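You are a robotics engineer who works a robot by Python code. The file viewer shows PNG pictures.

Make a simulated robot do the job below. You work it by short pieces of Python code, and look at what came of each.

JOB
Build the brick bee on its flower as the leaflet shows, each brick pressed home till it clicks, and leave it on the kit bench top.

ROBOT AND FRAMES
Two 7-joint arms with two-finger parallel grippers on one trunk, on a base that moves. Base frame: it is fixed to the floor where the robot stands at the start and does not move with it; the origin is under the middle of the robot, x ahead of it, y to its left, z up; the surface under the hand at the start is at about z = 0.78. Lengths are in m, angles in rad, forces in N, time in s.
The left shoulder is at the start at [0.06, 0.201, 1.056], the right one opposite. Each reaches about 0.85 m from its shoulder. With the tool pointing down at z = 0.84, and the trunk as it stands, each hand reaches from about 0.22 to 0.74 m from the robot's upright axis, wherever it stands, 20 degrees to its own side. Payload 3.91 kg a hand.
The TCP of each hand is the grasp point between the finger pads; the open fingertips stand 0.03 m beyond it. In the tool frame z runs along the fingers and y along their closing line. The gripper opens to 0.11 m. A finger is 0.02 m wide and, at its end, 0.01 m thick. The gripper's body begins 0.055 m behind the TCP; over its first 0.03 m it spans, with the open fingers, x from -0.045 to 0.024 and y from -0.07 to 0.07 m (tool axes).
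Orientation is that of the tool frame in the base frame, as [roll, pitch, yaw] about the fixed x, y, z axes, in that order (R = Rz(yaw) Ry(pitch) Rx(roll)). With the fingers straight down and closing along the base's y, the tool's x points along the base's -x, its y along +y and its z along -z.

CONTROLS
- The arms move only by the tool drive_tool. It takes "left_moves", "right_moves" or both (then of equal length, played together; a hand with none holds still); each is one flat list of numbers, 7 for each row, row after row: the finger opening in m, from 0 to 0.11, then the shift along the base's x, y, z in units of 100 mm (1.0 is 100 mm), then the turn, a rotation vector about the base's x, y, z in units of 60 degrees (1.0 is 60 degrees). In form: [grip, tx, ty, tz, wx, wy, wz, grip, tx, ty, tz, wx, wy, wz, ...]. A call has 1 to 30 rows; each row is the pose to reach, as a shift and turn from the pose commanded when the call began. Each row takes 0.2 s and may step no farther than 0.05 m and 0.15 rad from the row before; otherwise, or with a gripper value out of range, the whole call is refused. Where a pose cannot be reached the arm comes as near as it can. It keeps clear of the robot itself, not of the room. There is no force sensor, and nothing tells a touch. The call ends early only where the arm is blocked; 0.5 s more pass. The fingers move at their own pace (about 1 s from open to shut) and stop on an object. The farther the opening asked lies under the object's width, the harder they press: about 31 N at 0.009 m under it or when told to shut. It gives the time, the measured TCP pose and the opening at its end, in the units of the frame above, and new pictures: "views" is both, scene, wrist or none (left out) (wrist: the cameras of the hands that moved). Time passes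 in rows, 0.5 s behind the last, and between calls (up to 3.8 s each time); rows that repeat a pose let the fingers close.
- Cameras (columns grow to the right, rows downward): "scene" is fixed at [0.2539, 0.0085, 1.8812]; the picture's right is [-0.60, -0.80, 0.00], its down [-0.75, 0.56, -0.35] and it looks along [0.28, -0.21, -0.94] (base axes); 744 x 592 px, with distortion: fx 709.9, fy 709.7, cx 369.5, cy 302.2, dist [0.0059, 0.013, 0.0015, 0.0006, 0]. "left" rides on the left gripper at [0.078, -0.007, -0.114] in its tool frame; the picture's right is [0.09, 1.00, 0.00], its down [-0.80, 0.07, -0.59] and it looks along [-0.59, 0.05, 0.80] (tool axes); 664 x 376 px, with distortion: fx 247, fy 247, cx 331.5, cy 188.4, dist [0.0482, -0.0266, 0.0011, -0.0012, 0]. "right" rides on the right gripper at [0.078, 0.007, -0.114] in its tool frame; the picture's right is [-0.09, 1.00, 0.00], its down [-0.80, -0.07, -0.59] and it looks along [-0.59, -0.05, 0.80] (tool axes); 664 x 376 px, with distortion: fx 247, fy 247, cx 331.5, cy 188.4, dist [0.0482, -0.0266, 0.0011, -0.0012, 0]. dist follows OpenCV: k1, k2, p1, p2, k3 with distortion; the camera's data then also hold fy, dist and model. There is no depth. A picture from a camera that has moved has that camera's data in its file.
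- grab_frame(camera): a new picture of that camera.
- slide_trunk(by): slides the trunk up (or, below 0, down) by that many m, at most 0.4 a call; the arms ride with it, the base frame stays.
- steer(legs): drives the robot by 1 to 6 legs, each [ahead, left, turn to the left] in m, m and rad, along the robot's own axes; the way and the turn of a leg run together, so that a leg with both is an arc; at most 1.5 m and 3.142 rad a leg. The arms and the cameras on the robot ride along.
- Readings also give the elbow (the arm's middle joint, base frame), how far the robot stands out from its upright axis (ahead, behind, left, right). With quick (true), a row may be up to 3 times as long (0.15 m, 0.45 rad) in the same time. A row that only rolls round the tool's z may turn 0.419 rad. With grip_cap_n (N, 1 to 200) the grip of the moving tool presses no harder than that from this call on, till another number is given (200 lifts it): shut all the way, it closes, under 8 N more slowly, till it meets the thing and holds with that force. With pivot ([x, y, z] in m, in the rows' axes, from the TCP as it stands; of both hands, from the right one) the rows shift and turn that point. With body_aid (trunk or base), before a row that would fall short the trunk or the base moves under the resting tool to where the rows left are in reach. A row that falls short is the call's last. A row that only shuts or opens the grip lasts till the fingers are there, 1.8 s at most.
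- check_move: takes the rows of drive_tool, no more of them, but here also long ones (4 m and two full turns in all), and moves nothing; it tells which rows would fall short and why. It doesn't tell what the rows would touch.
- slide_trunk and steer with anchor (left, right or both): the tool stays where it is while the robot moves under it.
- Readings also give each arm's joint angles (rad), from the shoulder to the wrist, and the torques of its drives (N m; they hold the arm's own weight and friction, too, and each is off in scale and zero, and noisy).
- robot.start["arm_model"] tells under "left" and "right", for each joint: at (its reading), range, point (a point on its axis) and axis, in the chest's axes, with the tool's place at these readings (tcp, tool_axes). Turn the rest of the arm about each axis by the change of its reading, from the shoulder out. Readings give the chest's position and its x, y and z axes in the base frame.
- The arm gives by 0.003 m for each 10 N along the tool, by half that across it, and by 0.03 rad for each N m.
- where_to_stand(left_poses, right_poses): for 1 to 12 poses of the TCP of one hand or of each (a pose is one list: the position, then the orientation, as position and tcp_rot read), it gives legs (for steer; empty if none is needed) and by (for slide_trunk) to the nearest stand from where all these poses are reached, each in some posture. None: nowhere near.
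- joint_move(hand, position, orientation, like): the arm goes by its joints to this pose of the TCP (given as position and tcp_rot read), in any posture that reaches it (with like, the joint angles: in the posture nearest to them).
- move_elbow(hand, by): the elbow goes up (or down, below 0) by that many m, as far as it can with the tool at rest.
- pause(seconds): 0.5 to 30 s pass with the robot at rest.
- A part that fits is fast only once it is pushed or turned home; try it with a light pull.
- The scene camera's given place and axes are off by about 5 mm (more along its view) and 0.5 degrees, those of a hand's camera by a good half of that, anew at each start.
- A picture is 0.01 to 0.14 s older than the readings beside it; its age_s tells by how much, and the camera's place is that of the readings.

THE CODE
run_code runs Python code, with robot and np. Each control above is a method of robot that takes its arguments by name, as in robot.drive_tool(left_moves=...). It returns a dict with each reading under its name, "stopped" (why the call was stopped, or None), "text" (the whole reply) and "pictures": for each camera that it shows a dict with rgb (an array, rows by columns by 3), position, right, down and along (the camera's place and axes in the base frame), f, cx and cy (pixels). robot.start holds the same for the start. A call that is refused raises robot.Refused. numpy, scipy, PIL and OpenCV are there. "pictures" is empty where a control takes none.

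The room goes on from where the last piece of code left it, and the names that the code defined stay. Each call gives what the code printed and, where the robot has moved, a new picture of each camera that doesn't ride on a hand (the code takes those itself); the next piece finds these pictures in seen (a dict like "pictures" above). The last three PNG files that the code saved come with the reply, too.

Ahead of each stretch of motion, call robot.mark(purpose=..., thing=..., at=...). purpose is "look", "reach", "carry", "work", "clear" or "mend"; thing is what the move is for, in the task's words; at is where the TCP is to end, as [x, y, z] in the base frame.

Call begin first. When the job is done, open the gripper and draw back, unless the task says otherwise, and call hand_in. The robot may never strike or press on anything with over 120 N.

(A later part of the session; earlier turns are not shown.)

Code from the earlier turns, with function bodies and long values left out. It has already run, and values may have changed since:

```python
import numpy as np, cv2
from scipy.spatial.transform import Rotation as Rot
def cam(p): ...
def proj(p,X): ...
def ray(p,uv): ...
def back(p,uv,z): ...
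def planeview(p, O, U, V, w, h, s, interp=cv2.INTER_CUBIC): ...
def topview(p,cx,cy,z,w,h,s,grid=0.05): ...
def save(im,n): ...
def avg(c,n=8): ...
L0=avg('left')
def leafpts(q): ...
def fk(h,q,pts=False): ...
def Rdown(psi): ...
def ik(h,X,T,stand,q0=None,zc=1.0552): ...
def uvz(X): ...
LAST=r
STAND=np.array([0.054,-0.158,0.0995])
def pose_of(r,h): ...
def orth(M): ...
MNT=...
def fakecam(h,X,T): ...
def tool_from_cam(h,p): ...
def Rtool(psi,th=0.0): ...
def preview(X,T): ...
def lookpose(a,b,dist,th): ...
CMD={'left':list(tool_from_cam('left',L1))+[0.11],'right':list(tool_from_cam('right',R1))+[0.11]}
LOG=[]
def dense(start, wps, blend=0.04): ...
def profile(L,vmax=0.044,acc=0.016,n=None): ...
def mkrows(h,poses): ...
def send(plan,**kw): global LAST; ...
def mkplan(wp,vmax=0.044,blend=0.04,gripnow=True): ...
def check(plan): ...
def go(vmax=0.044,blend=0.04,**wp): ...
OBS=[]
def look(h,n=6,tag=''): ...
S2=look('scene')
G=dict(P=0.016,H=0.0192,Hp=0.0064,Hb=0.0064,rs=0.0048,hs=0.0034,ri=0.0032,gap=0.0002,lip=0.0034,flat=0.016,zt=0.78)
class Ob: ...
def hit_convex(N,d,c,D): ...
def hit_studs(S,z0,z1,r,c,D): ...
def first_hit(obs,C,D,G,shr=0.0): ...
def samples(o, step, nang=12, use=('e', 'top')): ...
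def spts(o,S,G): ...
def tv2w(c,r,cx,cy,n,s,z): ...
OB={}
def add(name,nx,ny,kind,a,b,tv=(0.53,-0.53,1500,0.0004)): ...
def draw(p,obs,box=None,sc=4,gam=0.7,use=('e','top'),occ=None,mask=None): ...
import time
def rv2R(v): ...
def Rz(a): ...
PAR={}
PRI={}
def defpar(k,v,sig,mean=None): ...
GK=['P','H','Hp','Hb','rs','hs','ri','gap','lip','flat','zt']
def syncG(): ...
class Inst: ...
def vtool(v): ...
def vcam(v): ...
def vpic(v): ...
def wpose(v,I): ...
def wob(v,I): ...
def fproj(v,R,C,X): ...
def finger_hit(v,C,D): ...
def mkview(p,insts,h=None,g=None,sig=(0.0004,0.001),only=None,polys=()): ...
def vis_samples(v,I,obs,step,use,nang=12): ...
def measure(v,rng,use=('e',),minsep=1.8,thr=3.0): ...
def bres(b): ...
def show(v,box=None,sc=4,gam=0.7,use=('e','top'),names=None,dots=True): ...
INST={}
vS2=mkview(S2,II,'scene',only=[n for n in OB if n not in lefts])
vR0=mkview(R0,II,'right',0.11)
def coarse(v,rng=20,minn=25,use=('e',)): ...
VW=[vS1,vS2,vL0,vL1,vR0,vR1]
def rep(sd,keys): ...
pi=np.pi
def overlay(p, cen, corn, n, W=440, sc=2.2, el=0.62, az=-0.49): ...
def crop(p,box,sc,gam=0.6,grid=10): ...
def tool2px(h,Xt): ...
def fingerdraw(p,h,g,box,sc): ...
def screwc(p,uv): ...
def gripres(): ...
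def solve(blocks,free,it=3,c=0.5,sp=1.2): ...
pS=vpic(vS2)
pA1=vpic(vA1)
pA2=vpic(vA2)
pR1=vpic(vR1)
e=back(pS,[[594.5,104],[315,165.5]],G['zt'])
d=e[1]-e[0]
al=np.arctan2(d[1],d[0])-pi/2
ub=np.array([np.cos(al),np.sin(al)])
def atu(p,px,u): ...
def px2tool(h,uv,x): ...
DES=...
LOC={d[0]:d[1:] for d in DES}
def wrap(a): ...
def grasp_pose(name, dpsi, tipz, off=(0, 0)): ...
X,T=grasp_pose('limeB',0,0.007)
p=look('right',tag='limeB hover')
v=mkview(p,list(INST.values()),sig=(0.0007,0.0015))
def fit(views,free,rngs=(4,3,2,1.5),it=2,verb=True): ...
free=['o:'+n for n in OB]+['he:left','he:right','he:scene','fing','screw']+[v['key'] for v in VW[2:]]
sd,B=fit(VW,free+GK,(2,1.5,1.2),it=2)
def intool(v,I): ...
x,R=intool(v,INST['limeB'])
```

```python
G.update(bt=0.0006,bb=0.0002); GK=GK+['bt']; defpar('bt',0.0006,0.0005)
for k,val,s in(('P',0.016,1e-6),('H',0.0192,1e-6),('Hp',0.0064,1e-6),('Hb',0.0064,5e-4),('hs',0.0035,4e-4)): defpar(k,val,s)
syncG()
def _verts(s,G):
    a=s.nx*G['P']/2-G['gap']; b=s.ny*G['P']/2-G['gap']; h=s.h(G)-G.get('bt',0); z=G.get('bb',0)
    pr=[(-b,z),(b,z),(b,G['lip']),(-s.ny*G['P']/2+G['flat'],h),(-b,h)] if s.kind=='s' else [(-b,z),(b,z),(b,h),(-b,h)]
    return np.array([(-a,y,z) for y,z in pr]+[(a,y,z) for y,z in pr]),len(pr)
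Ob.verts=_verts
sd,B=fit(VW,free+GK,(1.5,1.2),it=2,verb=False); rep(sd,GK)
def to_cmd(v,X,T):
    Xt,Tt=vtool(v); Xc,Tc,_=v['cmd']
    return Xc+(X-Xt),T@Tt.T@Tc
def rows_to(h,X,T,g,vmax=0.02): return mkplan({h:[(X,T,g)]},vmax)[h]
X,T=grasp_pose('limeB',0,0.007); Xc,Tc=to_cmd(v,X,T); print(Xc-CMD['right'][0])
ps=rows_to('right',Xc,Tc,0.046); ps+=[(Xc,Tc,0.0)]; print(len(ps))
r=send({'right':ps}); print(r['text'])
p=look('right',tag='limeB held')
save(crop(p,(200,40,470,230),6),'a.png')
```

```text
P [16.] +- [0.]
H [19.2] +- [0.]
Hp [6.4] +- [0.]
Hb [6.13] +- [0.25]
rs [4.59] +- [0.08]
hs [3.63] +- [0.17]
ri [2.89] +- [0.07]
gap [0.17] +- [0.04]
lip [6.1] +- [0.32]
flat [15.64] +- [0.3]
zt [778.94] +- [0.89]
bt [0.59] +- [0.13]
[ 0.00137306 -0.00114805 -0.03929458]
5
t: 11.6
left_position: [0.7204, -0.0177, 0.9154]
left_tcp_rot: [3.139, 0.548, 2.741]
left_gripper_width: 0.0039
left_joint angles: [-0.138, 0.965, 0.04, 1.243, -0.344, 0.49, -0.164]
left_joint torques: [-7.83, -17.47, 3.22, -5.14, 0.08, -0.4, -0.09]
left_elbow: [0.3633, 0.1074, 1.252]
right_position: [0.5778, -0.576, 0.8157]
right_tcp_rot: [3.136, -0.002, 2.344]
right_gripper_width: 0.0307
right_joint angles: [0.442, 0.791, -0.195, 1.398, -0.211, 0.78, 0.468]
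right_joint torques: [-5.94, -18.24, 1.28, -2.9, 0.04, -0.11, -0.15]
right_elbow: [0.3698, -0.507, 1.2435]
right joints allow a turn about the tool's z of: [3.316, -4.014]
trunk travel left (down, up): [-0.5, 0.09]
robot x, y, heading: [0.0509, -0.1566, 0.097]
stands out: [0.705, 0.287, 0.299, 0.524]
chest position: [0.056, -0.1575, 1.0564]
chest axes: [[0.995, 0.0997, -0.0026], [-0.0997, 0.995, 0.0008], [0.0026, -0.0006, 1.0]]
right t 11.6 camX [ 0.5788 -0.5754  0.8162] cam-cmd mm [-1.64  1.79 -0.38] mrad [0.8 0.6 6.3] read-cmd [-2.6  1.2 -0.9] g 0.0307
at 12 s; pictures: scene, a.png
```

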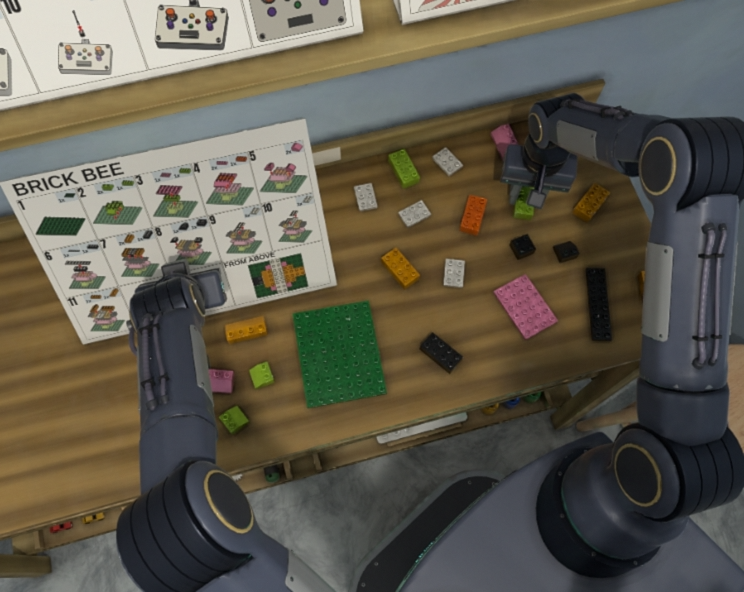

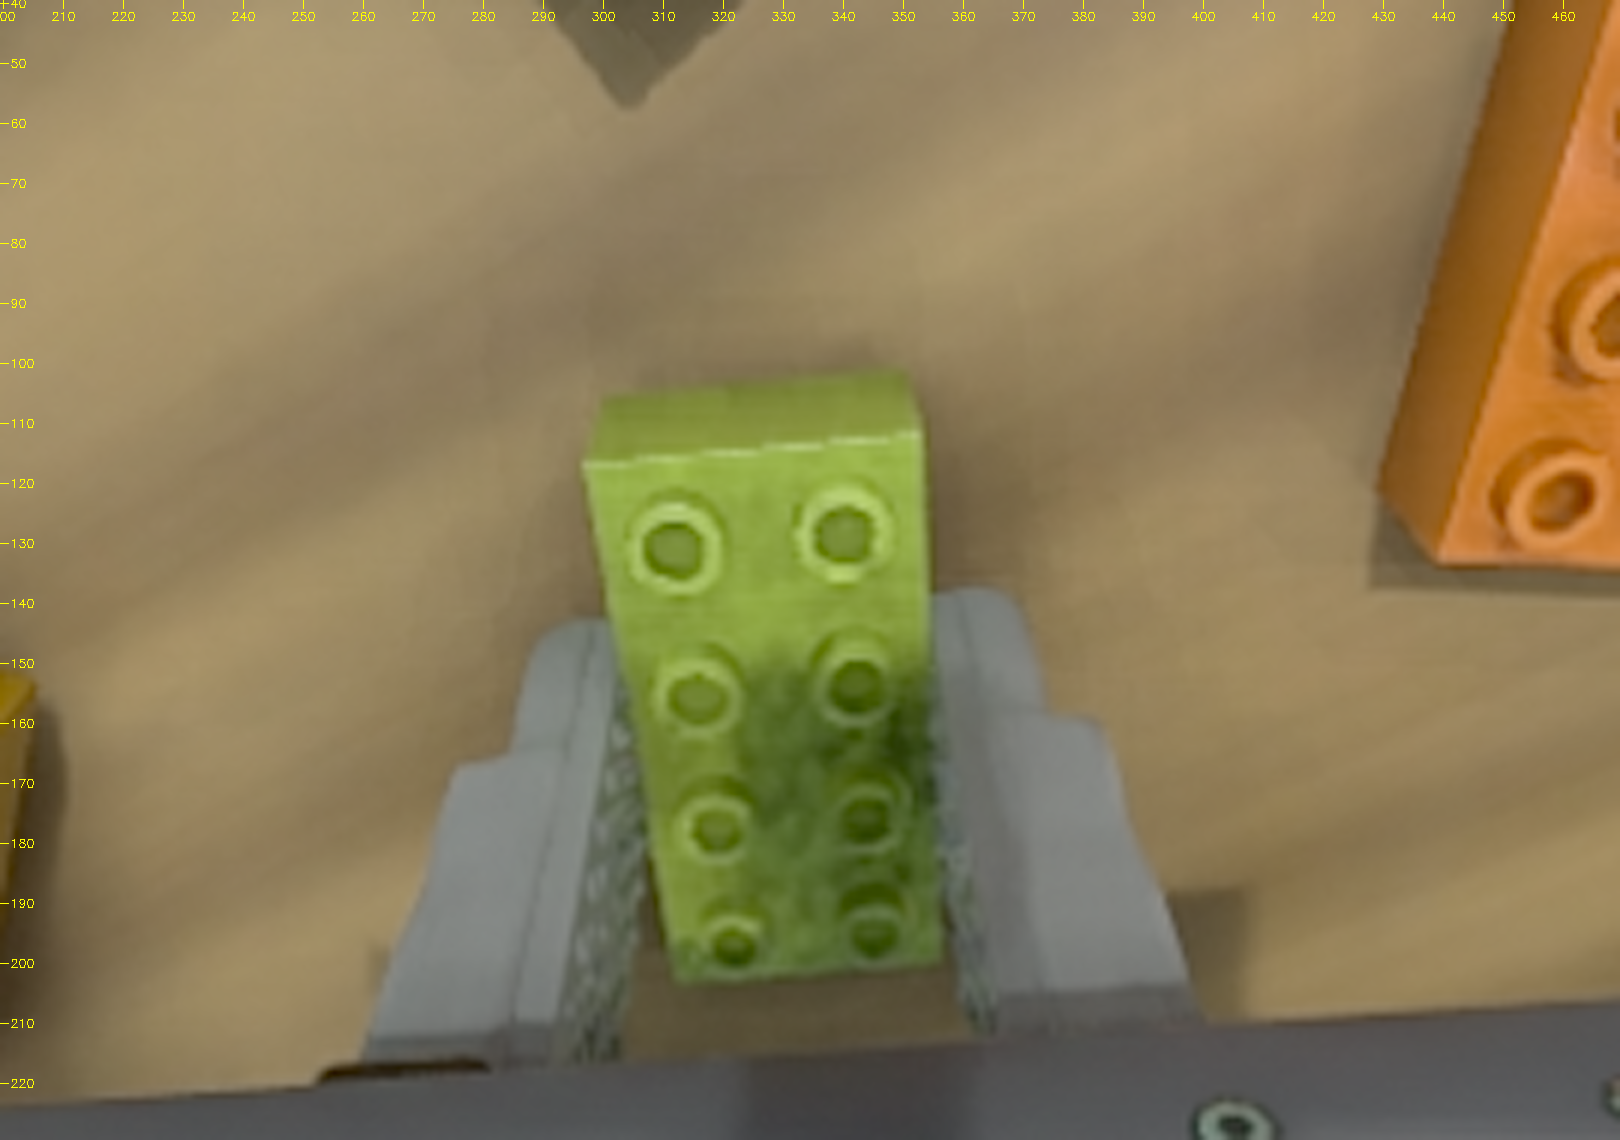

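```python
HELD={}; NK=[0]
def newkey(s): NK[0]+=1; return f'{s}#{NK[0]}'
def mkheld(h,name,p,sig=(0.002,0.0005,0.0008,0.005,0.006,0.005)):
    I0=INST.pop(name); R,X=I0.pose(); v0=mkview(p,list(INST.values()),sig=(0.0008,0.0015)); Xt,T=vtool(v0)
    Rt=T.T@R; yw=np.round(np.arctan2(Rt[1,0],Rt[0,0])/(pi/2))*pi/2
    x=T.T@(X-Xt); k=newkey('held:'+name)
    R0=Rz(yw)@np.diag([1,-1,-1.]); rv=Rot.from_matrix(Rt@R0.T).as_rotvec()
    defpar(k,[x[0],0,x[2],0,rv[1],0],sig); I=Inst(OB[name],'held',k,R0=R0); HELD[h]=I
    v0['insts'].append(I); v0['use']=('e','top','in'); return v0
v=mkheld('right','limeB',p); VW.append(v)
sd,B=fit([v],[v['key'],HELD['right'].key],(3,2,1.5,1.2)); rep(sd,[HELD['right'].key])
save(show(v,(200,40,470,230),6,use=('e','top','in')),'a.png')
BK=['o:base']
def target(name):
    return Inst(OB[name],'model',BK[0],LOC[name]).pose()
def tool_for(h,Rb,Xb):
    Rh,xh=HELD[h].pose(); T=Rb@Rh.T; return Xb-T@xh,T
Rb,Xb=target('limeB'); X,T=tool_for('right',Rb,Xb+[0,0,0.009]); Xc,Tc=to_cmd(v,X,T); print(Xc,Rot.from_matrix(Tc).as_euler('xyz'))
X0,T0,_=CMD['right']
robot.mark(purpose='carry',thing='lime 2x4 brick onto the baseplate (step 2)',at=(X-[0,0,0.009]).round(3).tolist())
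r=go(right=[(X0+[0,0,0.055],T0,0),(Xc+[0,0,0.04],Tc,0),(Xc,Tc,0)],blend=0.025)
p=look('right',tag='limeB over')
def newview(p,fresh=True,sig=(0.0008,0.0015)):
    h=p['h']; ins=list(INST.values())
    if h in HELD:
        I=HELD[h]
        if fresh:
            k=newkey('held:'+I.ob.name); defpar(k,PAR[I.key],[0.0004,0.0003,0.0003,0.004,0.008,0.004]); I=Inst(I.ob,'held',k,R0=I.R0); HELD[h]=I
        ins.append(I)
    v=mkview(p,ins,sig=sig); v['use']=('e','top','in'); return v
v=newview(p); VW.append(v)
sd,B=fit([v],[v['key'],HELD['right'].key],(3,2,1.5,1.2)); rep(sd,[HELD['right'].key,v['key']])
save(show(v,(130,0,530,230),4.4,use=('e','top','in')),'b.png')
```

```text
v10 right limeB held 1734 med|r| 0.17 [ 0.19 -0.6  -0.42  0.15 -0.98 -1.27]
held:limeB#1 [-1.400e-01 -2.300e-01  3.707e+01  2.000e-02 -2.130e+00 -2.490e+00] +- [0.28 0.13 0.44 4.75 5.04 3.43]
[ 0.54438056 -0.15586753  0.83194067] [-3.14062705e+00 -1.70513037e-03  2.68828162e+00]
right t 15.6 camX [ 0.5428 -0.1543  0.8326] cam-cmd mm [-1.55  1.59  0.65] mrad [ 1.8 -1.3  2.7] read-cmd [-2.   0.5  1.1] g 0.0307
v11 right limeB over 3371 med|r| 0.29 [-0.01  0.23 -0.67 -2.59 -0.27 -2.61]
held:limeB#2 [-0.06 -0.24 37.    0.45 -0.27 -2.9 ] +- [0.16 0.11 0.24 3.77 5.43 3.05]
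v11 [-0.01  0.23 -0.67 -2.59 -0.27 -2.61] +- [0.06 0.05 0.06 0.33 0.73 0.26]
at 16 s; pictures: scene, a.png, b.png
```

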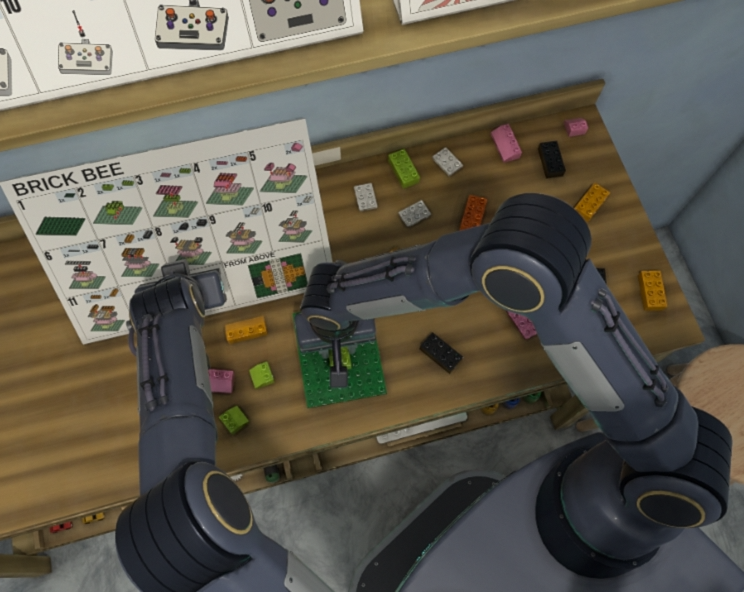

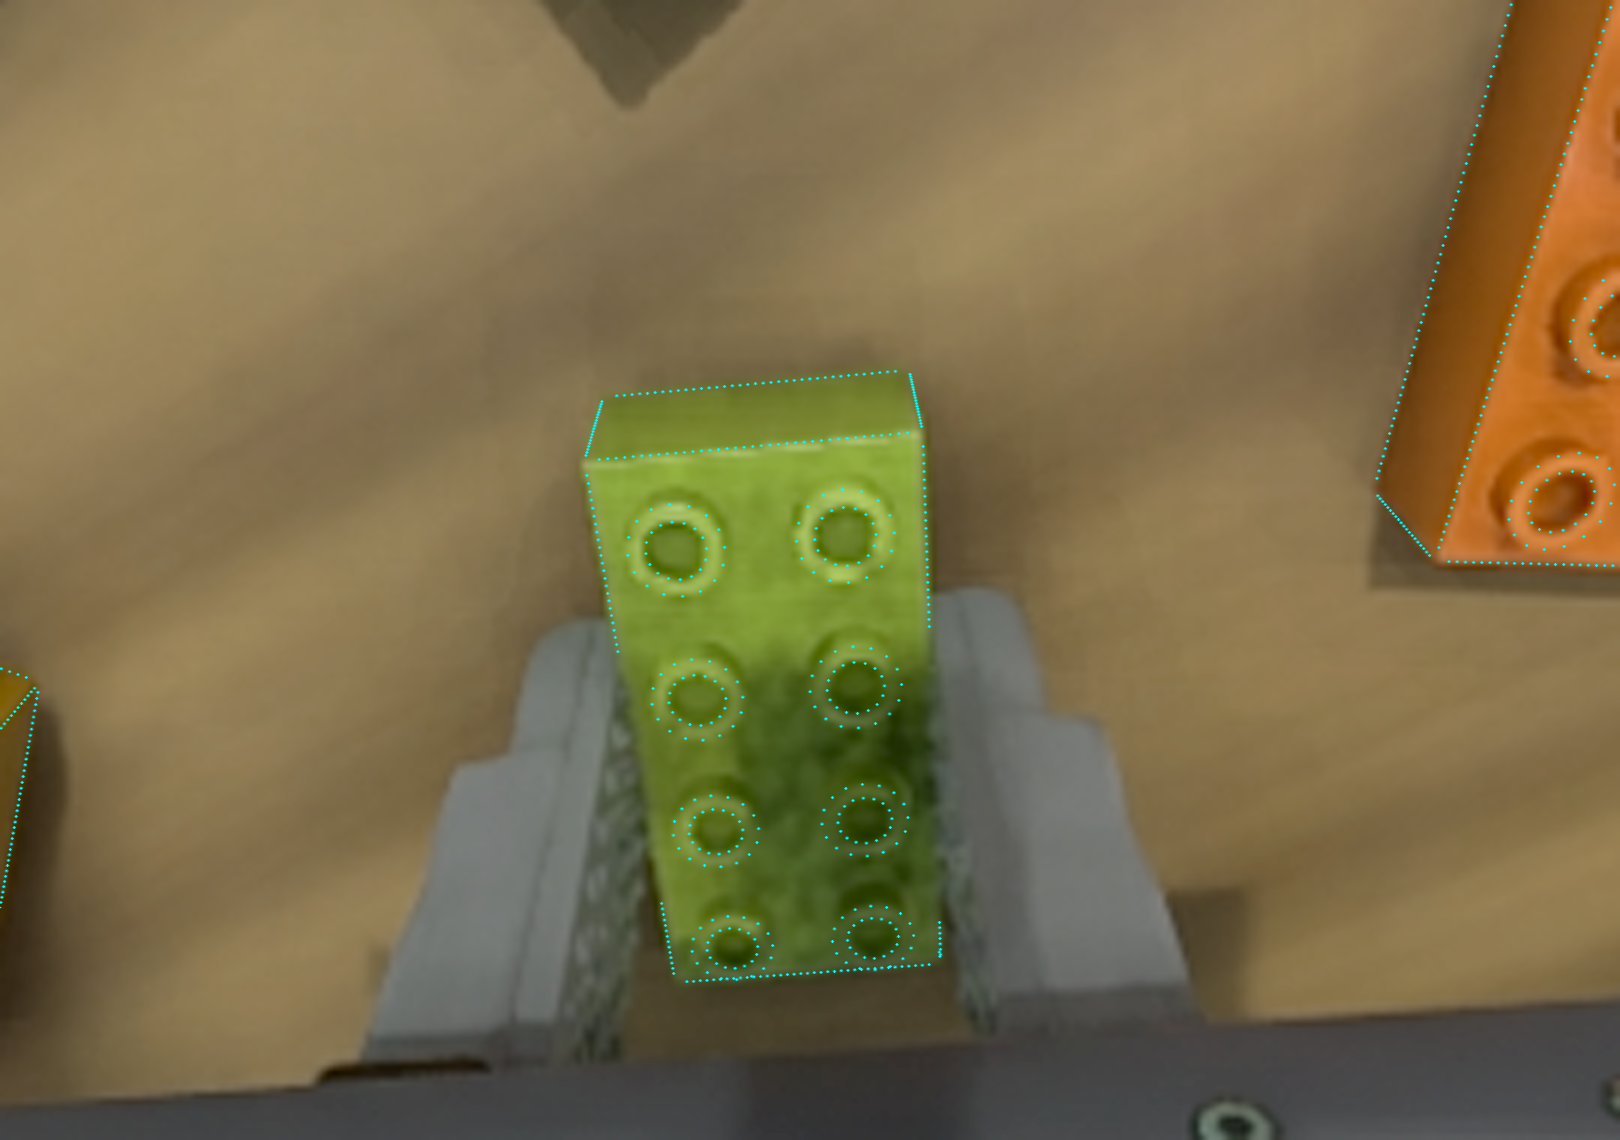

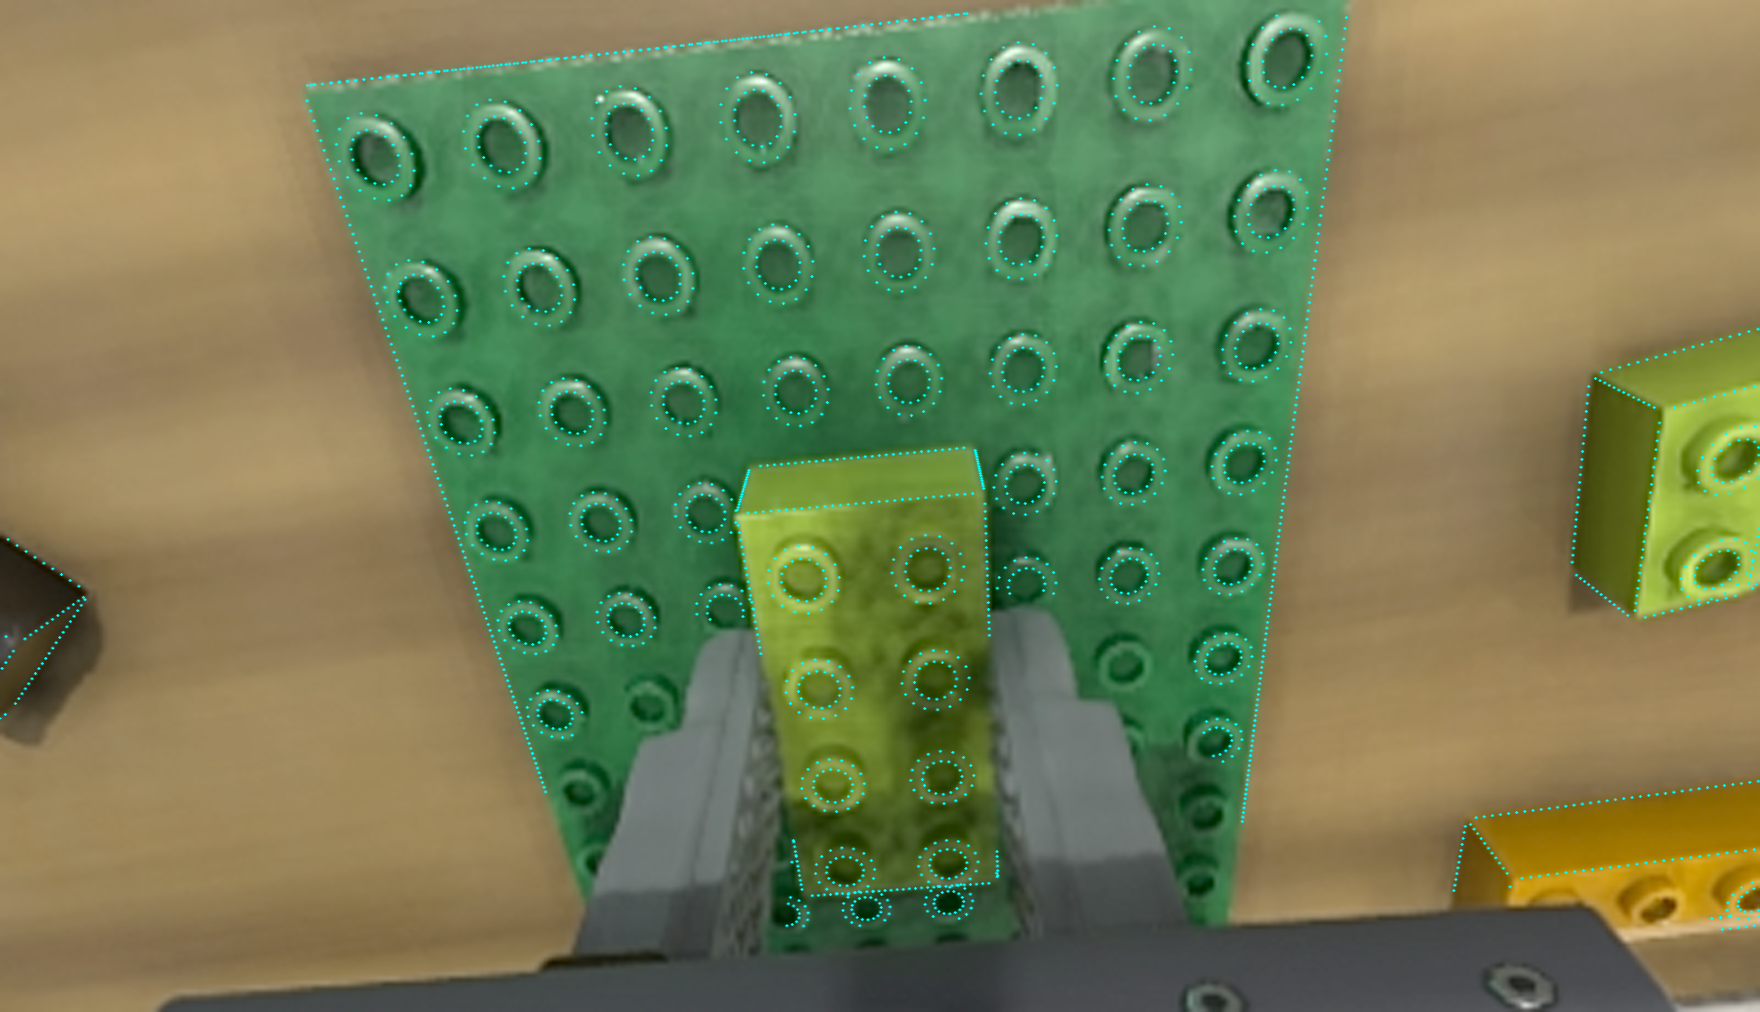

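```python
def allkeys(views):
    ks=[]
    for v in views:
        if v['h']!='scene': ks.append(v['key'])
        for I in v['insts']: ks+=I.keys()
    return list(dict.fromkeys(ks))
t0=time.time()
sd,B=fit(VW,allkeys(VW)+['he:left','he:right','he:scene','fing','screw']+GK,(1.5,1.2,1.2),it=2); print(time.time()-t0)
rep(sd,GK+['he:left','he:right','o:base',HELD['right'].key])
def relerr(v,name,I=None):
    I=I or [i for i in v['insts'] if i.mode=='held'][0]
    R,X=wpose(v,I); Rb,Xb=target(name); Rm=Rz(PAR[BK[0]][2])
    d=Rm.T@(X-Xb); rv=Rm.T@Rot.from_matrix(R@Rb.T).as_rotvec()
    print(f'{name} rel. to seat (a,b,z) mm',(d*1e3).round(2),'mrad',(rv*1e3).round(1)); return d,rv
relerr(v,'limeB')
for b in B:
    if b['v'] is v: r=bres(b); print(b['I'].ob.name,[(t,int((b['S'][:,0]==t).sum()),np.median(r[b['S'][:,0]==t]).round(2),np.median(abs(r[b['S'][:,0]==t])).round(2)) for t in(0,1,2) if (b['S'][:,0]==t).any()])
print(LAST['right_joint torques'])
```

```text
v2 scene  514 med|r| 0.19 [0. 0. 0. 0. 0. 0.]
v1 scene  2045 med|r| 0.22 [0. 0. 0. 0. 0. 0.]
v3 left  1214 med|r| 0.17 [ 0.43 -0.17  1.01 -0.78 -0.31  0.05]
v4 left  1194 med|r| 0.16 [-0.34  0.42  0.95 -0.16  0.74  0.99]
v5 right  1088 med|r| 0.20 [-0.28  0.7   0.05  0.17  0.27 -0.06]
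v6 right  1239 med|r| 0.16 [-0.17  0.26 -0.67  0.34 -0.45  1.  ]
v9 right limeB hover 2198 med|r| 0.16 [-0.19 -0.49 -0.61  0.24  0.75  0.56]
v10 right limeB held 1745 med|r| 0.16 [ 0.26 -0.47 -0.21  0.41 -0.66 -0.65]
v11 right limeB over 3378 med|r| 0.20 [ 0.08  0.25 -0.51 -1.55 -0.14 -1.13]
25.33129906654358
P [16.] +- [0.]
H [19.2] +- [0.]
Hp [6.4] +- [0.]
Hb [6.06] +- [0.17]
rs [4.58] +- [0.04]
hs [3.8] +- [0.1]
ri [2.92] +- [0.04]
gap [0.18] +- [0.03]
lip [6.43] +- [0.18]
flat [15.82] +- [0.17]
zt [778.78] +- [0.53]
bt [0.41] +- [0.08]
he:left [ 4.09 -2.2  -2.24 -3.53  0.87 -9.38] +- [0.31 0.22 0.42 1.07 1.44 1.21]
he:right [ 2.46 -0.   -3.9  -4.98  0.77 -4.7 ] +- [0.28 0.16 0.41 0.74 1.05 1.09]
o:base [ 543.23 -155.04 -445.8 ] +- [0.46 0.38 1.39]
held:limeB#2 [-0.07 -0.22 37.06  0.53 -0.64 -2.66] +- [0.23 0.14 0.27 3.77 5.5  3.09]
limeB rel. to seat (a,b,z) mm [-0.67  0.55 10.18] mrad [-0.6 -0.1 -3.3]
w4 [(0, 46, np.float64(-0.09), np.float64(0.15)), (1, 50, np.float64(-0.2), np.float64(0.32)), (2, 51, np.float64(0.27), np.float64(0.27))]
orange [(0, 26, np.float64(-0.18), np.float64(0.22)), (1, 12, np.float64(0.25), np.float64(0.57)), (2, 14, np.float64(0.14), np.float64(0.22))]
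blkA [(0, 60, np.float64(-0.03), np.float64(0.15)), (1, 84, np.float64(-0.0), np.float64(0.45)), (2, 89, np.float64(-0.25), np.float64(0.52))]
blkB [(0, 181, np.float64(0.09), np.float64(0.14)), (1, 96, np.float64(-0.08), np.float64(0.18)), (2, 91, np.float64(0.18), np.float64(0.24))]
blk22 [(0, 61, np.float64(-0.03), np.float64(0.16)), (1, 44, np.float64(0.22), np.float64(0.41)), (2, 47, np.float64(0.19), np.float64(0.24))]
p2R [(0, 21, np.float64(0.06), np.float64(0.3)), (1, 24, np.float64(0.34), np.float64(0.41)), (2, 24, np.float64(0.22), np.float64(0.43))]
pinkP [(0, 52, np.float64(0.1), np.float64(0.12)), (1, 36, np.float64(-0.14), np.float64(0.39)), (2, 37, np.float64(0.45), np.float64(0.45))]
yelS [(0, 133, np.float64(-0.06), np.float64(0.16)), (1, 23, np.float64(-0.14), np.float64(0.15)), (2, 24, np.float64(0.13), np.float64(0.18))]
p4L [(0, 145, np.float64(-0.03), np.float64(0.17)), (1, 32, np.float64(-0.18), np.float64(0.27)), (2, 33, np.float64(0.13), np.float64(0.14))]
ls1 [(0, 170, np.float64(0.06), np.float64(0.14)), (1, 21, np.float64(-0.12), np.float64(0.3)), (2, 24, np.float64(0.09), np.float64(0.15))]
ls2 [(0, 29, np.float64(0.06), np.float64(0.16))]
base [(0, 319, np.float64(-0.03), np.float64(0.18)), (1, 463, np.float64(0.08), np.float64(0.23)), (2, 480, np.float64(-0.1), np.float64(0.2))]
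limeB [(0, 144, np.float64(0.04), np.float64(0.18)), (1, 95, np.float64(0.02), np.float64(0.26)), (2, 96, np.float64(-0.03), np.float64(0.2))]
[-5.9, -17.26, 1.64, -2.83, 0.07, -0.01, -0.22]
at 16 s; pictures: none, as the robot has not moved
```

```python
def seat_cmd(v,name,dz,dab=(0,0)):
    Rb,Xb=target(name); X,T=tool_for(v['h'],Rb,Xb+Rz(PAR[BK[0]][2])@[dab[0],dab[1],dz]); return to_cmd(v,X,T)
def force(h,r,r0):
    q=np.array(r[h+'_joint angles']); X,T,ax,pt=fk(h,q,True); J=np.cross(ax,X-pt)
    dt=np.array(r[h+'_joint torques'])-np.array(r0[h+'_joint torques']); w=1/np.array([.3,.5,.2,.25,.05,.08,.05])
    F=np.linalg.lstsq(J*w[:,None],-dt*w,rcond=None)[0]; return (Rz(STAND[2])@F).round(1),dt.round(2)
def check_seat(h,name,tag,ref=None,basefree=False):
    p=look(h,tag=tag); v=newview(p); fr=[v['key'],HELD[h].key]
    if basefree: fr.append(BK[0])
    sd,B=fit([v],fr,(2.5,1.5,1.2)); print('held',(PAR[HELD[h].key]*1e3).round(2)); v['err']=relerr(v,name)
    print('true-cmd mm',((vtool(v)[0]-CMD[h][0])*1e3).round(2))
    if ref is not None: print('force',*force(h,LAST,ref))
    return v
REF=LAST
Xc,Tc=seat_cmd(v,'limeB',0.0043); X0,T0,_=CMD['right']
r=send({'right':[(np.r_[Xc[:2],(X0[2]+Xc[2])/2],Tc,0),(Xc,Tc,0)]})
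v=check_seat('right','limeB','limeB at studs',REF)
```

```text
right t 16.3 camX [ 0.5431 -0.1564  0.827 ] cam-cmd mm [-1.62  0.24  0.9 ] mrad [ 1.1  0.8 -2.7] read-cmd [0.1 1.  0.1] g 0.0307
v12 right limeB at studs 3232 med|r| 0.21 [ 0.08  0.93 -0.53 -1.41 -1.4   0.94]
held [-0.05 -0.22 37.04  0.94  0.18 -2.84]
limeB rel. to seat (a,b,z) mm [ 0.18 -0.66  4.56] mrad [-1.3  1.3 -3.2]
true-cmd mm [-1.54  1.17  0.37]
force [-0.2 -0.5  1.8] [ 0.18  1.17  0.14 -0.07  0.04 -0.05  0.02]
at 16 s; pictures: scene
```

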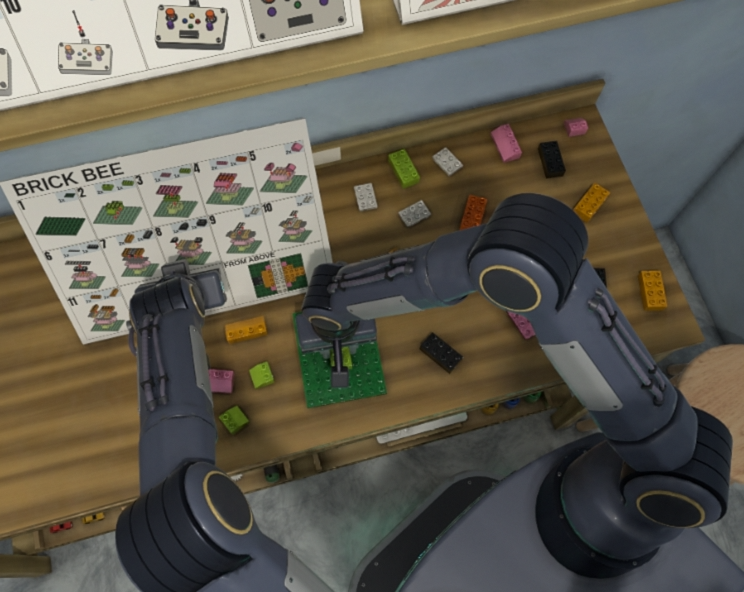

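```python
v=check_seat('right','limeB','limeB at studs 2',REF); print(v['age_s'])
print([ (l[0],l[2]['right_joint angles']) for l in LOG[-3:]])
```

```text
right t 16.3 camX [ 0.5431 -0.1564  0.827 ] cam-cmd mm [-1.62  0.24  0.9 ] mrad [ 1.1  0.8 -2.7] read-cmd [0.1 1.  0.1] g 0.0307
v13 right limeB at studs 2 3234 med|r| 0.21 [ 0.08  0.93 -0.53 -1.41 -1.39  0.93]
held [-3.000e-02 -2.200e-01  3.701e+01  1.330e+00  5.200e-01 -2.970e+00]
limeB rel. to seat (a,b,z) mm [ 0.17 -0.66  4.59] mrad [-1.7  1.7 -3.1]
true-cmd mm [-1.54  1.17  0.37]
force [-0.2 -0.5  1.8] [ 0.18  1.17  0.14 -0.07  0.04 -0.05  0.02]
0.017
[(11.6, [0.442, 0.791, -0.195, 1.398, -0.211, 0.78, 0.468]), (15.6, [-0.415, 0.97, -0.141, 1.602, -0.33, 0.716, 1.147]), (16.3, [-0.41, 0.981, -0.143, 1.602, -0.332, 0.703, 1.143])]
at 16 s; pictures: none, as the robot has not moved
```

```python
robot.mark(purpose='work',thing='press the lime 2x4 brick home (step 2)',at=tool_for('right',*target('limeB'))[0].round(3).tolist())
Xc,Tc=seat_cmd(v,'limeB',0.0,(0.0001,-0.0002))
r=send({'right':[(Xc+[0,0,0.004],Tc,0),(Xc+[0,0,0.002],Tc,0),(Xc,Tc,0)]})
v=check_seat('right','limeB','limeB z0',REF)
save(show(v,(230,60,430,220),8,use=('e','top','in'),dots=False),'b.png')
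```

```text
right t 17.1 camX [ 0.5426 -0.1556  0.8254] cam-cmd mm [-2.17  0.63  3.88] mrad [-1.2  1.1  1.4] read-cmd [-1.9 -0.6  2.7] g 0.0307
v14 right limeB z0 3209 med|r| 0.29 [ 0.76  0.94 -0.01 -0.86  1.58 -0.16]
held [-1.000e-02 -2.300e-01  3.699e+01  1.640e+00  5.800e-01 -3.120e+00]
limeB rel. to seat (a,b,z) mm [-0.06  0.09  3.51] mrad [-3.3  2.2  3.2]
true-cmd mm [-1.42  1.57  3.86]
force [-0.6 -1.4 10.5] [ 0.3   5.09 -0.33  1.42  0.06 -0.25  0.03]
at 17 s; pictures: scene, b.png
```

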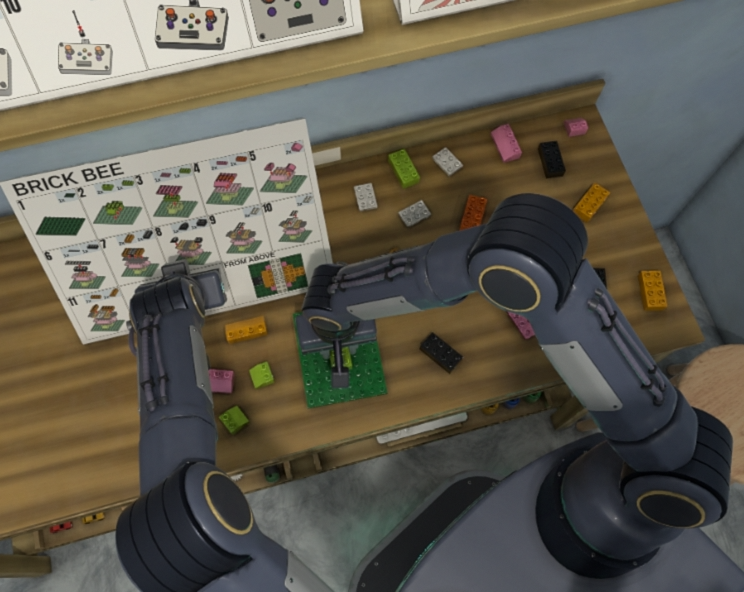

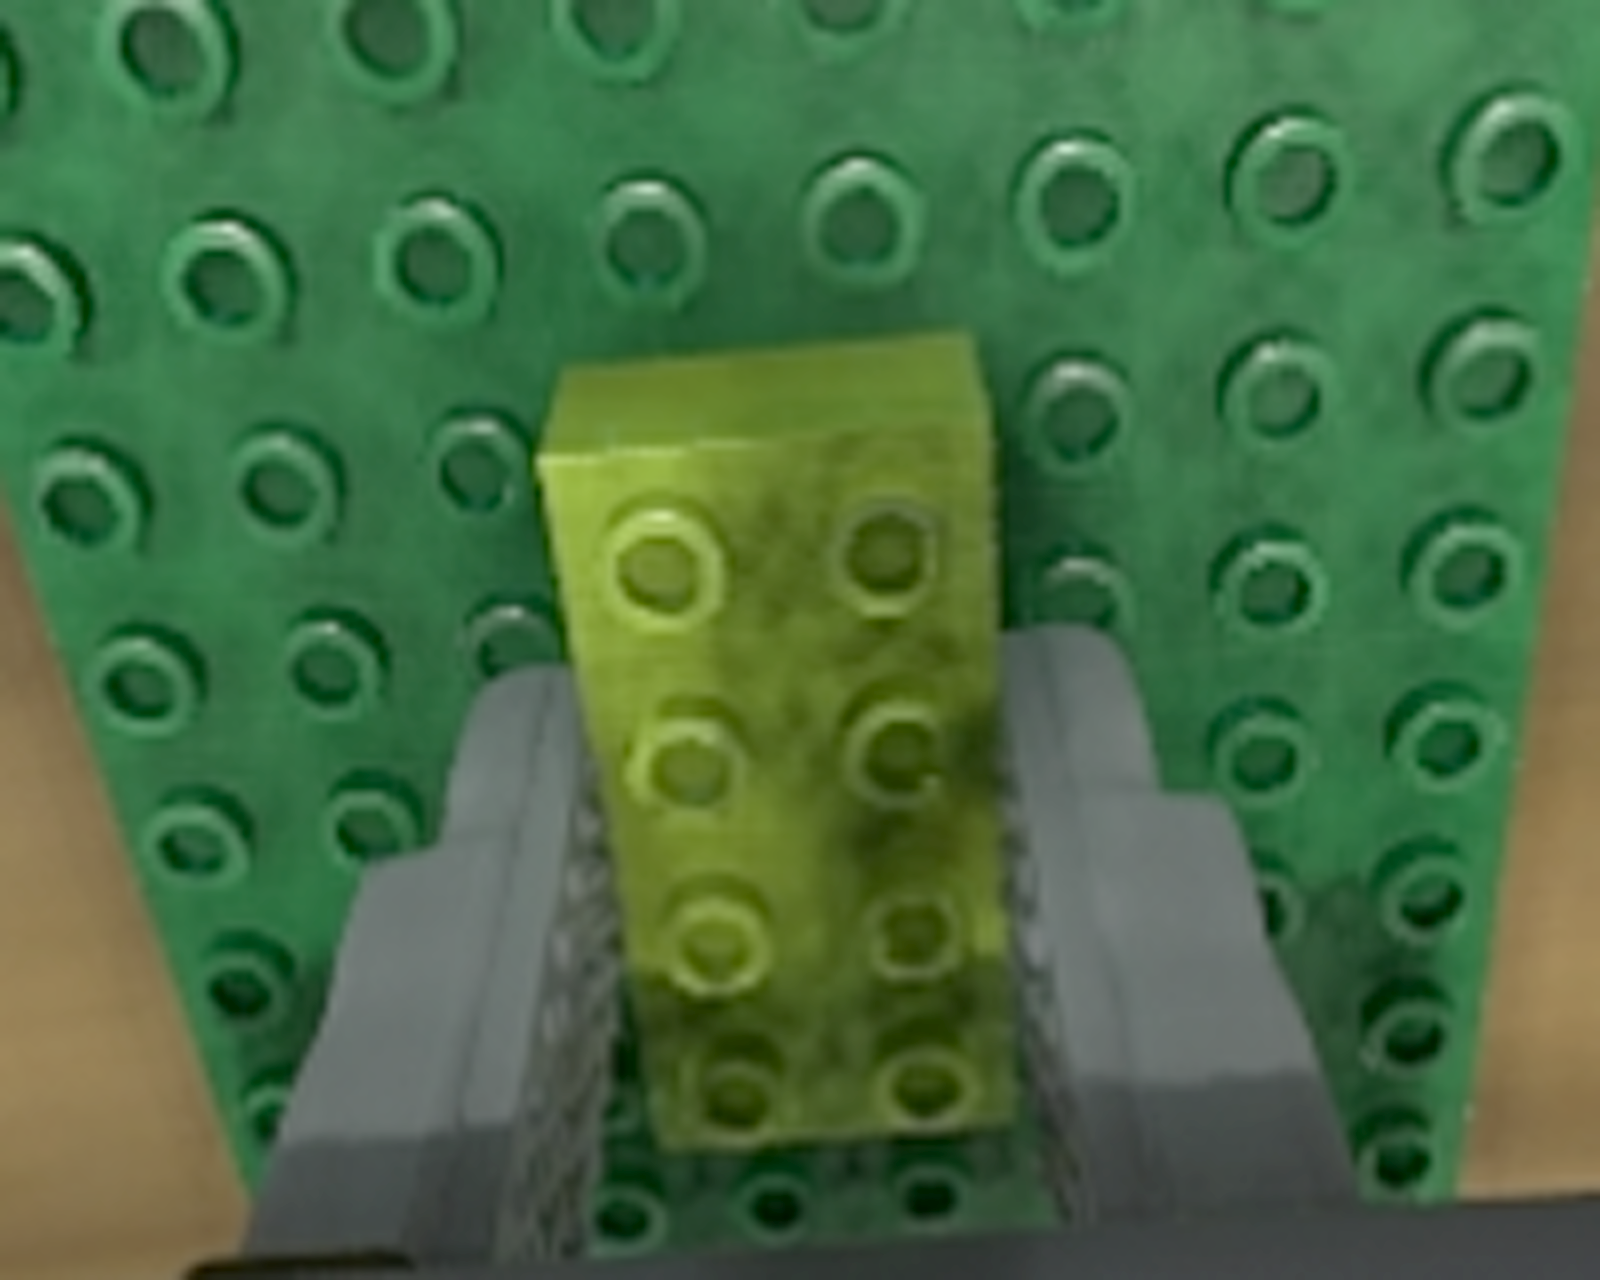

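```python
BUILT=[]
def rebase(sig=(0.002,0.002,0.02),six=False):
    k=newkey('base'); q=PAR[BK[0]][:3]
    if six: defpar(k,np.r_[q,0,0,0],list(sig)+[0.002,0.02,0.02])
    else: defpar(k,q,sig)
    BK[0]=k; INST['base']=Inst(OB['base'],'table',k)
    for n in BUILT: INST[n]=Inst(OB[n],'model',k,LOC[n])
def refit(v,name=None,six=False,rngs=(2.5,1.5,1.2)):
    old=PAR[BK[0]].copy(); rebase(six=six); w=newview(v); h=w['h']
    fr=[w['key'],BK[0]]+([HELD[h].key] if h in HELD else [])
    sd,B=fit([w],fr,rngs); print('base moved mm,mrad',((PAR[BK[0]][:3]-old[:3])*1e3).round(2),(PAR[BK[0]][3:]*1e3).round(2))
    if h in HELD: print('held',(PAR[HELD[h].key]*1e3).round(2))
    if name: w['err']=relerr(w,name)
    return w
v=refit(v,'limeB')
```

```text
v15 right limeB z0 3188 med|r| 0.24 [ 0.38  0.53  0.09  0.19 -0.49  0.7 ]
base moved mm,mrad [-0.12 -0.53  3.05] []
held [-0.   -0.24 36.97  1.92  0.71 -3.21]
limeB rel. to seat (a,b,z) mm [-0.3   0.16  3.64] mrad [-1.8  1.   1.1]
at 17 s; pictures: none, as the robot has not moved
```

```python
X0,T0,_=CMD['right']
r=send({'right':[(X0-[0,0,z],T0,0) for z in(0.0015,0.003,0.0045)]})
p=look('right',tag='limeB press'); v=refit(p,'limeB',rngs=(4,2.5,1.5,1.2)); print(force('right',LAST,REF))
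```

```text
right t 18.1 camX [ 0.5429 -0.1559  0.8251] cam-cmd mm [-1.88  0.36  8.08] mrad [-0.8 -0.6  4.1] read-cmd [-1.9 -0.6  6.7] g 0.0307
v16 right limeB press 3200 med|r| 0.21 [ 0.03  0.76 -0.18 -1.    0.19 -1.54]
base moved mm,mrad [-0.3   0.09  1.36] []
held [ 1.000e-02 -2.400e-01  3.694e+01  2.150e+00  8.600e-01 -3.200e+00]
limeB rel. to seat (a,b,z) mm [0.01 0.13 3.09] mrad [-2.3 -0.1  0.2]
(array([-2.2, -3.3, 22.6]), array([ 2.15,  9.88, -0.3 ,  2.62,  0.13, -0.72, -0.06]))
at 18 s; pictures: scene
```

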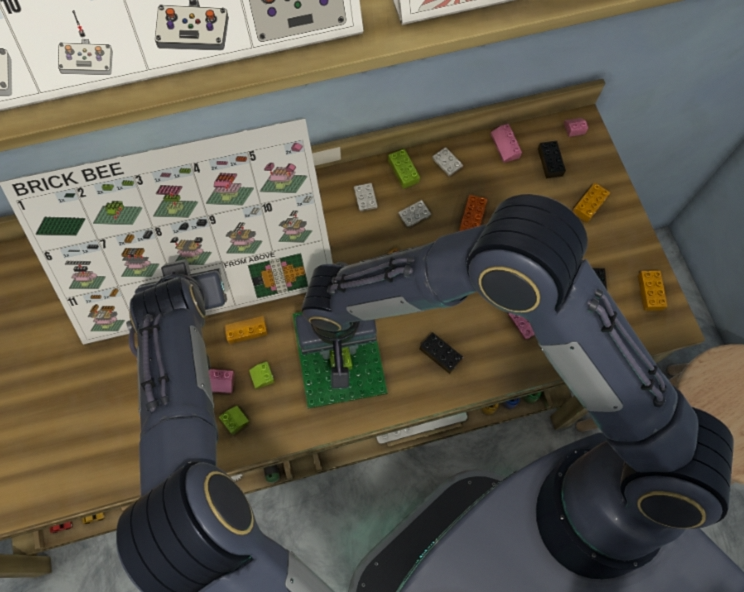

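```python
X0,T0,_=CMD['right']
r=send({'right':[(X0-[0,0,z],T0,0) for z in(0.0014,0.0028,0.004)]})
p=look('right',tag='limeB press2'); v=refit(p,'limeB',rngs=(4,2.5,1.5,1.2)); print(force('right',LAST,REF))
```

```text
right t 18.8 camX [ 0.5438 -0.1563  0.8226] cam-cmd mm [-1.04 -0.06  9.58] mrad [-0.7  0.8  3.7] read-cmd [-1.3 -0.4  9.8] g 0.0307
v17 right limeB press2 3133 med|r| 0.20 [-0.74  1.18 -0.37 -0.56 -0.47 -1.05]
base moved mm,mrad [ 0.01  0.05 -0.01] []
held [ 0.   -0.25 36.92  2.42  0.73 -3.5 ]
limeB rel. to seat (a,b,z) mm [0.05 0.12 0.42] mrad [-2.4  0.6  0.6]
(array([-3. , -3.9, 25.1]), array([ 2.5 , 10.54, -0.34,  2.72,  0.13, -0.92, -0.05]))
at 19 s; pictures: scene
```

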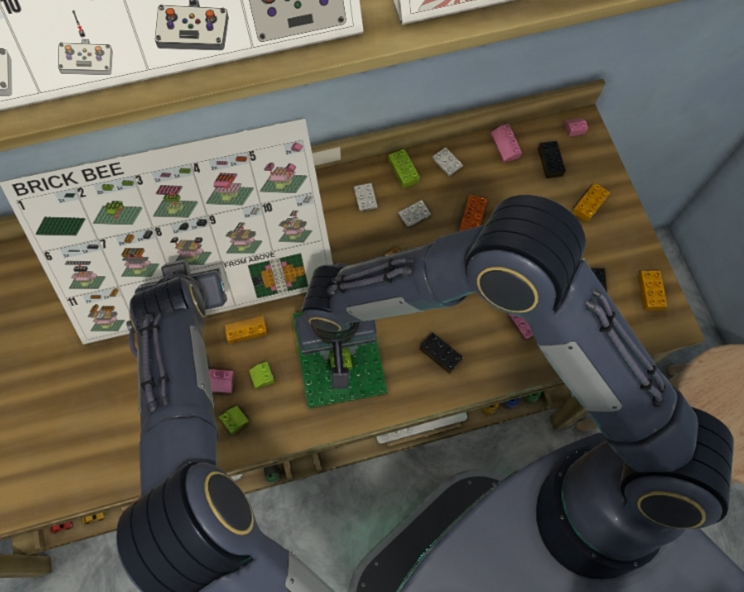

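```python
X0,T0,_=CMD['right']
r=send({'right':[(X0-[0,0,z],T0,0) for z in(0.0015,0.003)]})
p=look('right',tag='limeB press3'); v=refit(p,'limeB',rngs=(2.5,1.5,1.2)); print(force('right',LAST,REF))
```

```text
right t 19.2 camX [ 0.5438 -0.1563  0.8225] cam-cmd mm [-1.020e+00 -1.000e-02  1.248e+01] mrad [-0.4  0.6  3.9] read-cmd [-1.3 -0.4 12.8] g 0.0307
v18 right limeB press3 3124 med|r| 0.21 [-0.76  1.14 -0.3  -0.67 -0.46 -1.11]
base moved mm,mrad [ 0.    0.02 -0.15] []
held [ 0.   -0.26 36.91  2.66  0.62 -3.66]
limeB rel. to seat (a,b,z) mm [0.06 0.11 0.4 ] mrad [-2.3  0.4  1. ]
(array([-3.9, -4.8, 31.9]), array([ 3.080e+00,  1.353e+01, -5.500e-01,  3.430e+00,  1.500e-01,
       -1.170e+00,  1.000e-02]))
at 19 s; pictures: scene
```

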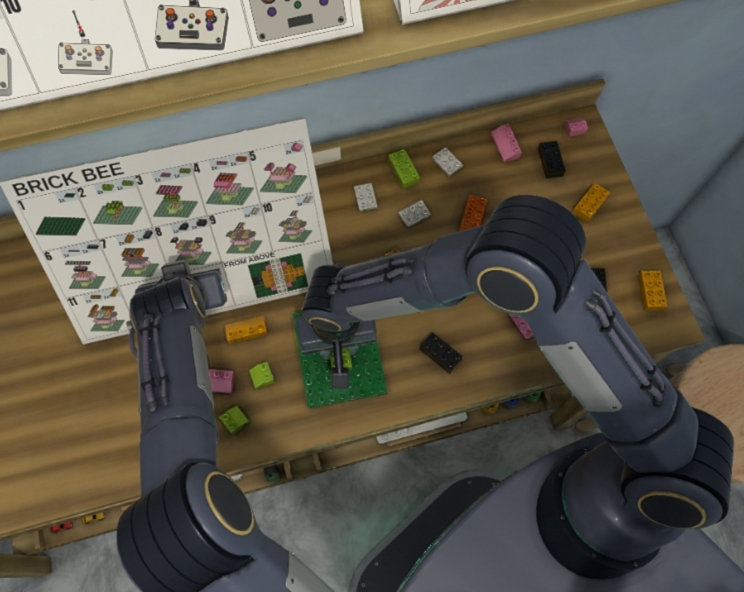

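```python
defpar('Hb',0.0064,1e-4); syncG()
X0,T0,_=CMD['right']; zs=vtool(v)[0][2]-0.0003  # command height at which the load is nil
print(zs-X0[2])
r=send({'right':[(np.r_[X0[:2],z],T0,0) for z in(X0[2]+0.006,zs-0.001,zs+0.0022)]})
p=look('right',tag='limeB pull'); v=refit(p,'limeB',six=True,rngs=(4,2.5,1.5,1.2)); print(force('right',LAST,REF))
```

```text
0.011881914549001005
right t 20.2 camX [ 0.5424 -0.1558  0.8244] cam-cmd mm [-2.43  0.45  0.37] mrad [0.1 3.7 2.4] read-cmd [-1.6  1.7 -0.2] g 0.0307
v19 right limeB pull 3117 med|r| 0.25 [ 0.37  0.81 -1.11 -1.58 -0.67  1.19]
base moved mm,mrad [ 0.11 -0.11  0.89] [ 0.54 -1.76  2.2 ]
held [-0.   -0.24 36.91  2.84  0.4  -3.53]
limeB rel. to seat (a,b,z) mm [-0.49  0.09  0.69] mrad [-1.6  1.4  0.8]
(array([ 0.3, -0.3, -0.7]), array([-0.95, -0.28,  0.06,  0.27,  0.01, -0.03,  0.08]))
at 20 s; pictures: scene
```

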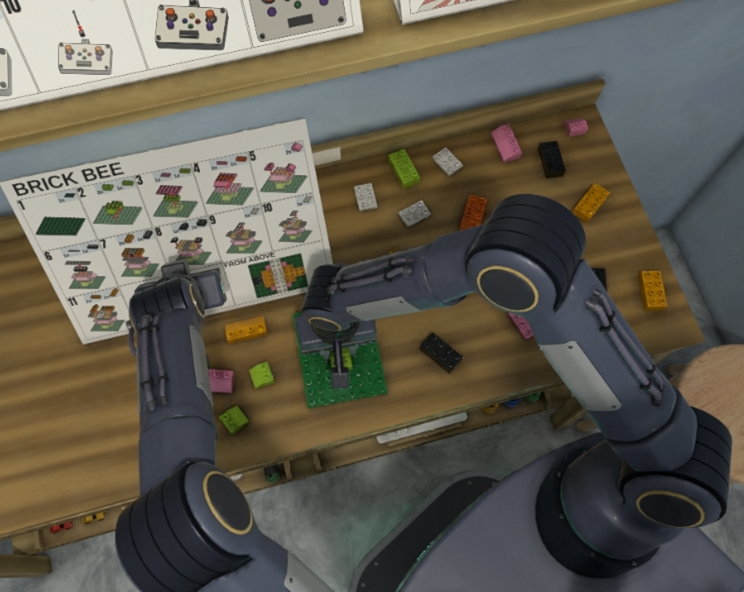

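```python
a=[o for o in OBS if o['tag']=='limeB press3'][-1]; b=OBS[-1]
def shift(a,b,box):
    x0,y0,x1,y1=box; A=a['f32'][y0:y1,x0:x1].mean(2); Bm=b['f32'][y0:y1,x0:x1].mean(2)
    hp=lambda I:(I-cv2.GaussianBlur(I,(0,0),3)).astype(np.float32)
    W=np.eye(2,3,dtype=np.float32)
    try: cc,W=cv2.findTransformECC(hp(A),hp(Bm),W,cv2.MOTION_TRANSLATION,(3,100,1e-6),None,1)
    except Exception as e: return None
    return W[:,2].round(2),round(cc,2)
for nm,box in dict(held=(303,112,352,200),plateNear=(260,15,400,95),plateL=(230,100,275,170),plateR=(390,100,425,170),ls1=(490,70,560,150),blkB=(40,90,160,170)).items(): print(nm,shift(a,b,box))
save(np.vstack([crop(a,(130,0,560,210),4),crop(b,(130,0,560,210),4)]),'a.png')
```

```text
held (array([ 0.05, -0.03], dtype=float32), 0.98)
plateNear (array([ 0.06, -0.02], dtype=float32), 0.99)
plateL (array([ 0.05, -0.  ], dtype=float32), 0.99)
plateR (array([0.04, 0.01], dtype=float32), 0.99)
ls1 (array([-1.25,  0.12], dtype=float32), 0.96)
blkB None
at 20 s; pictures: a.png
```

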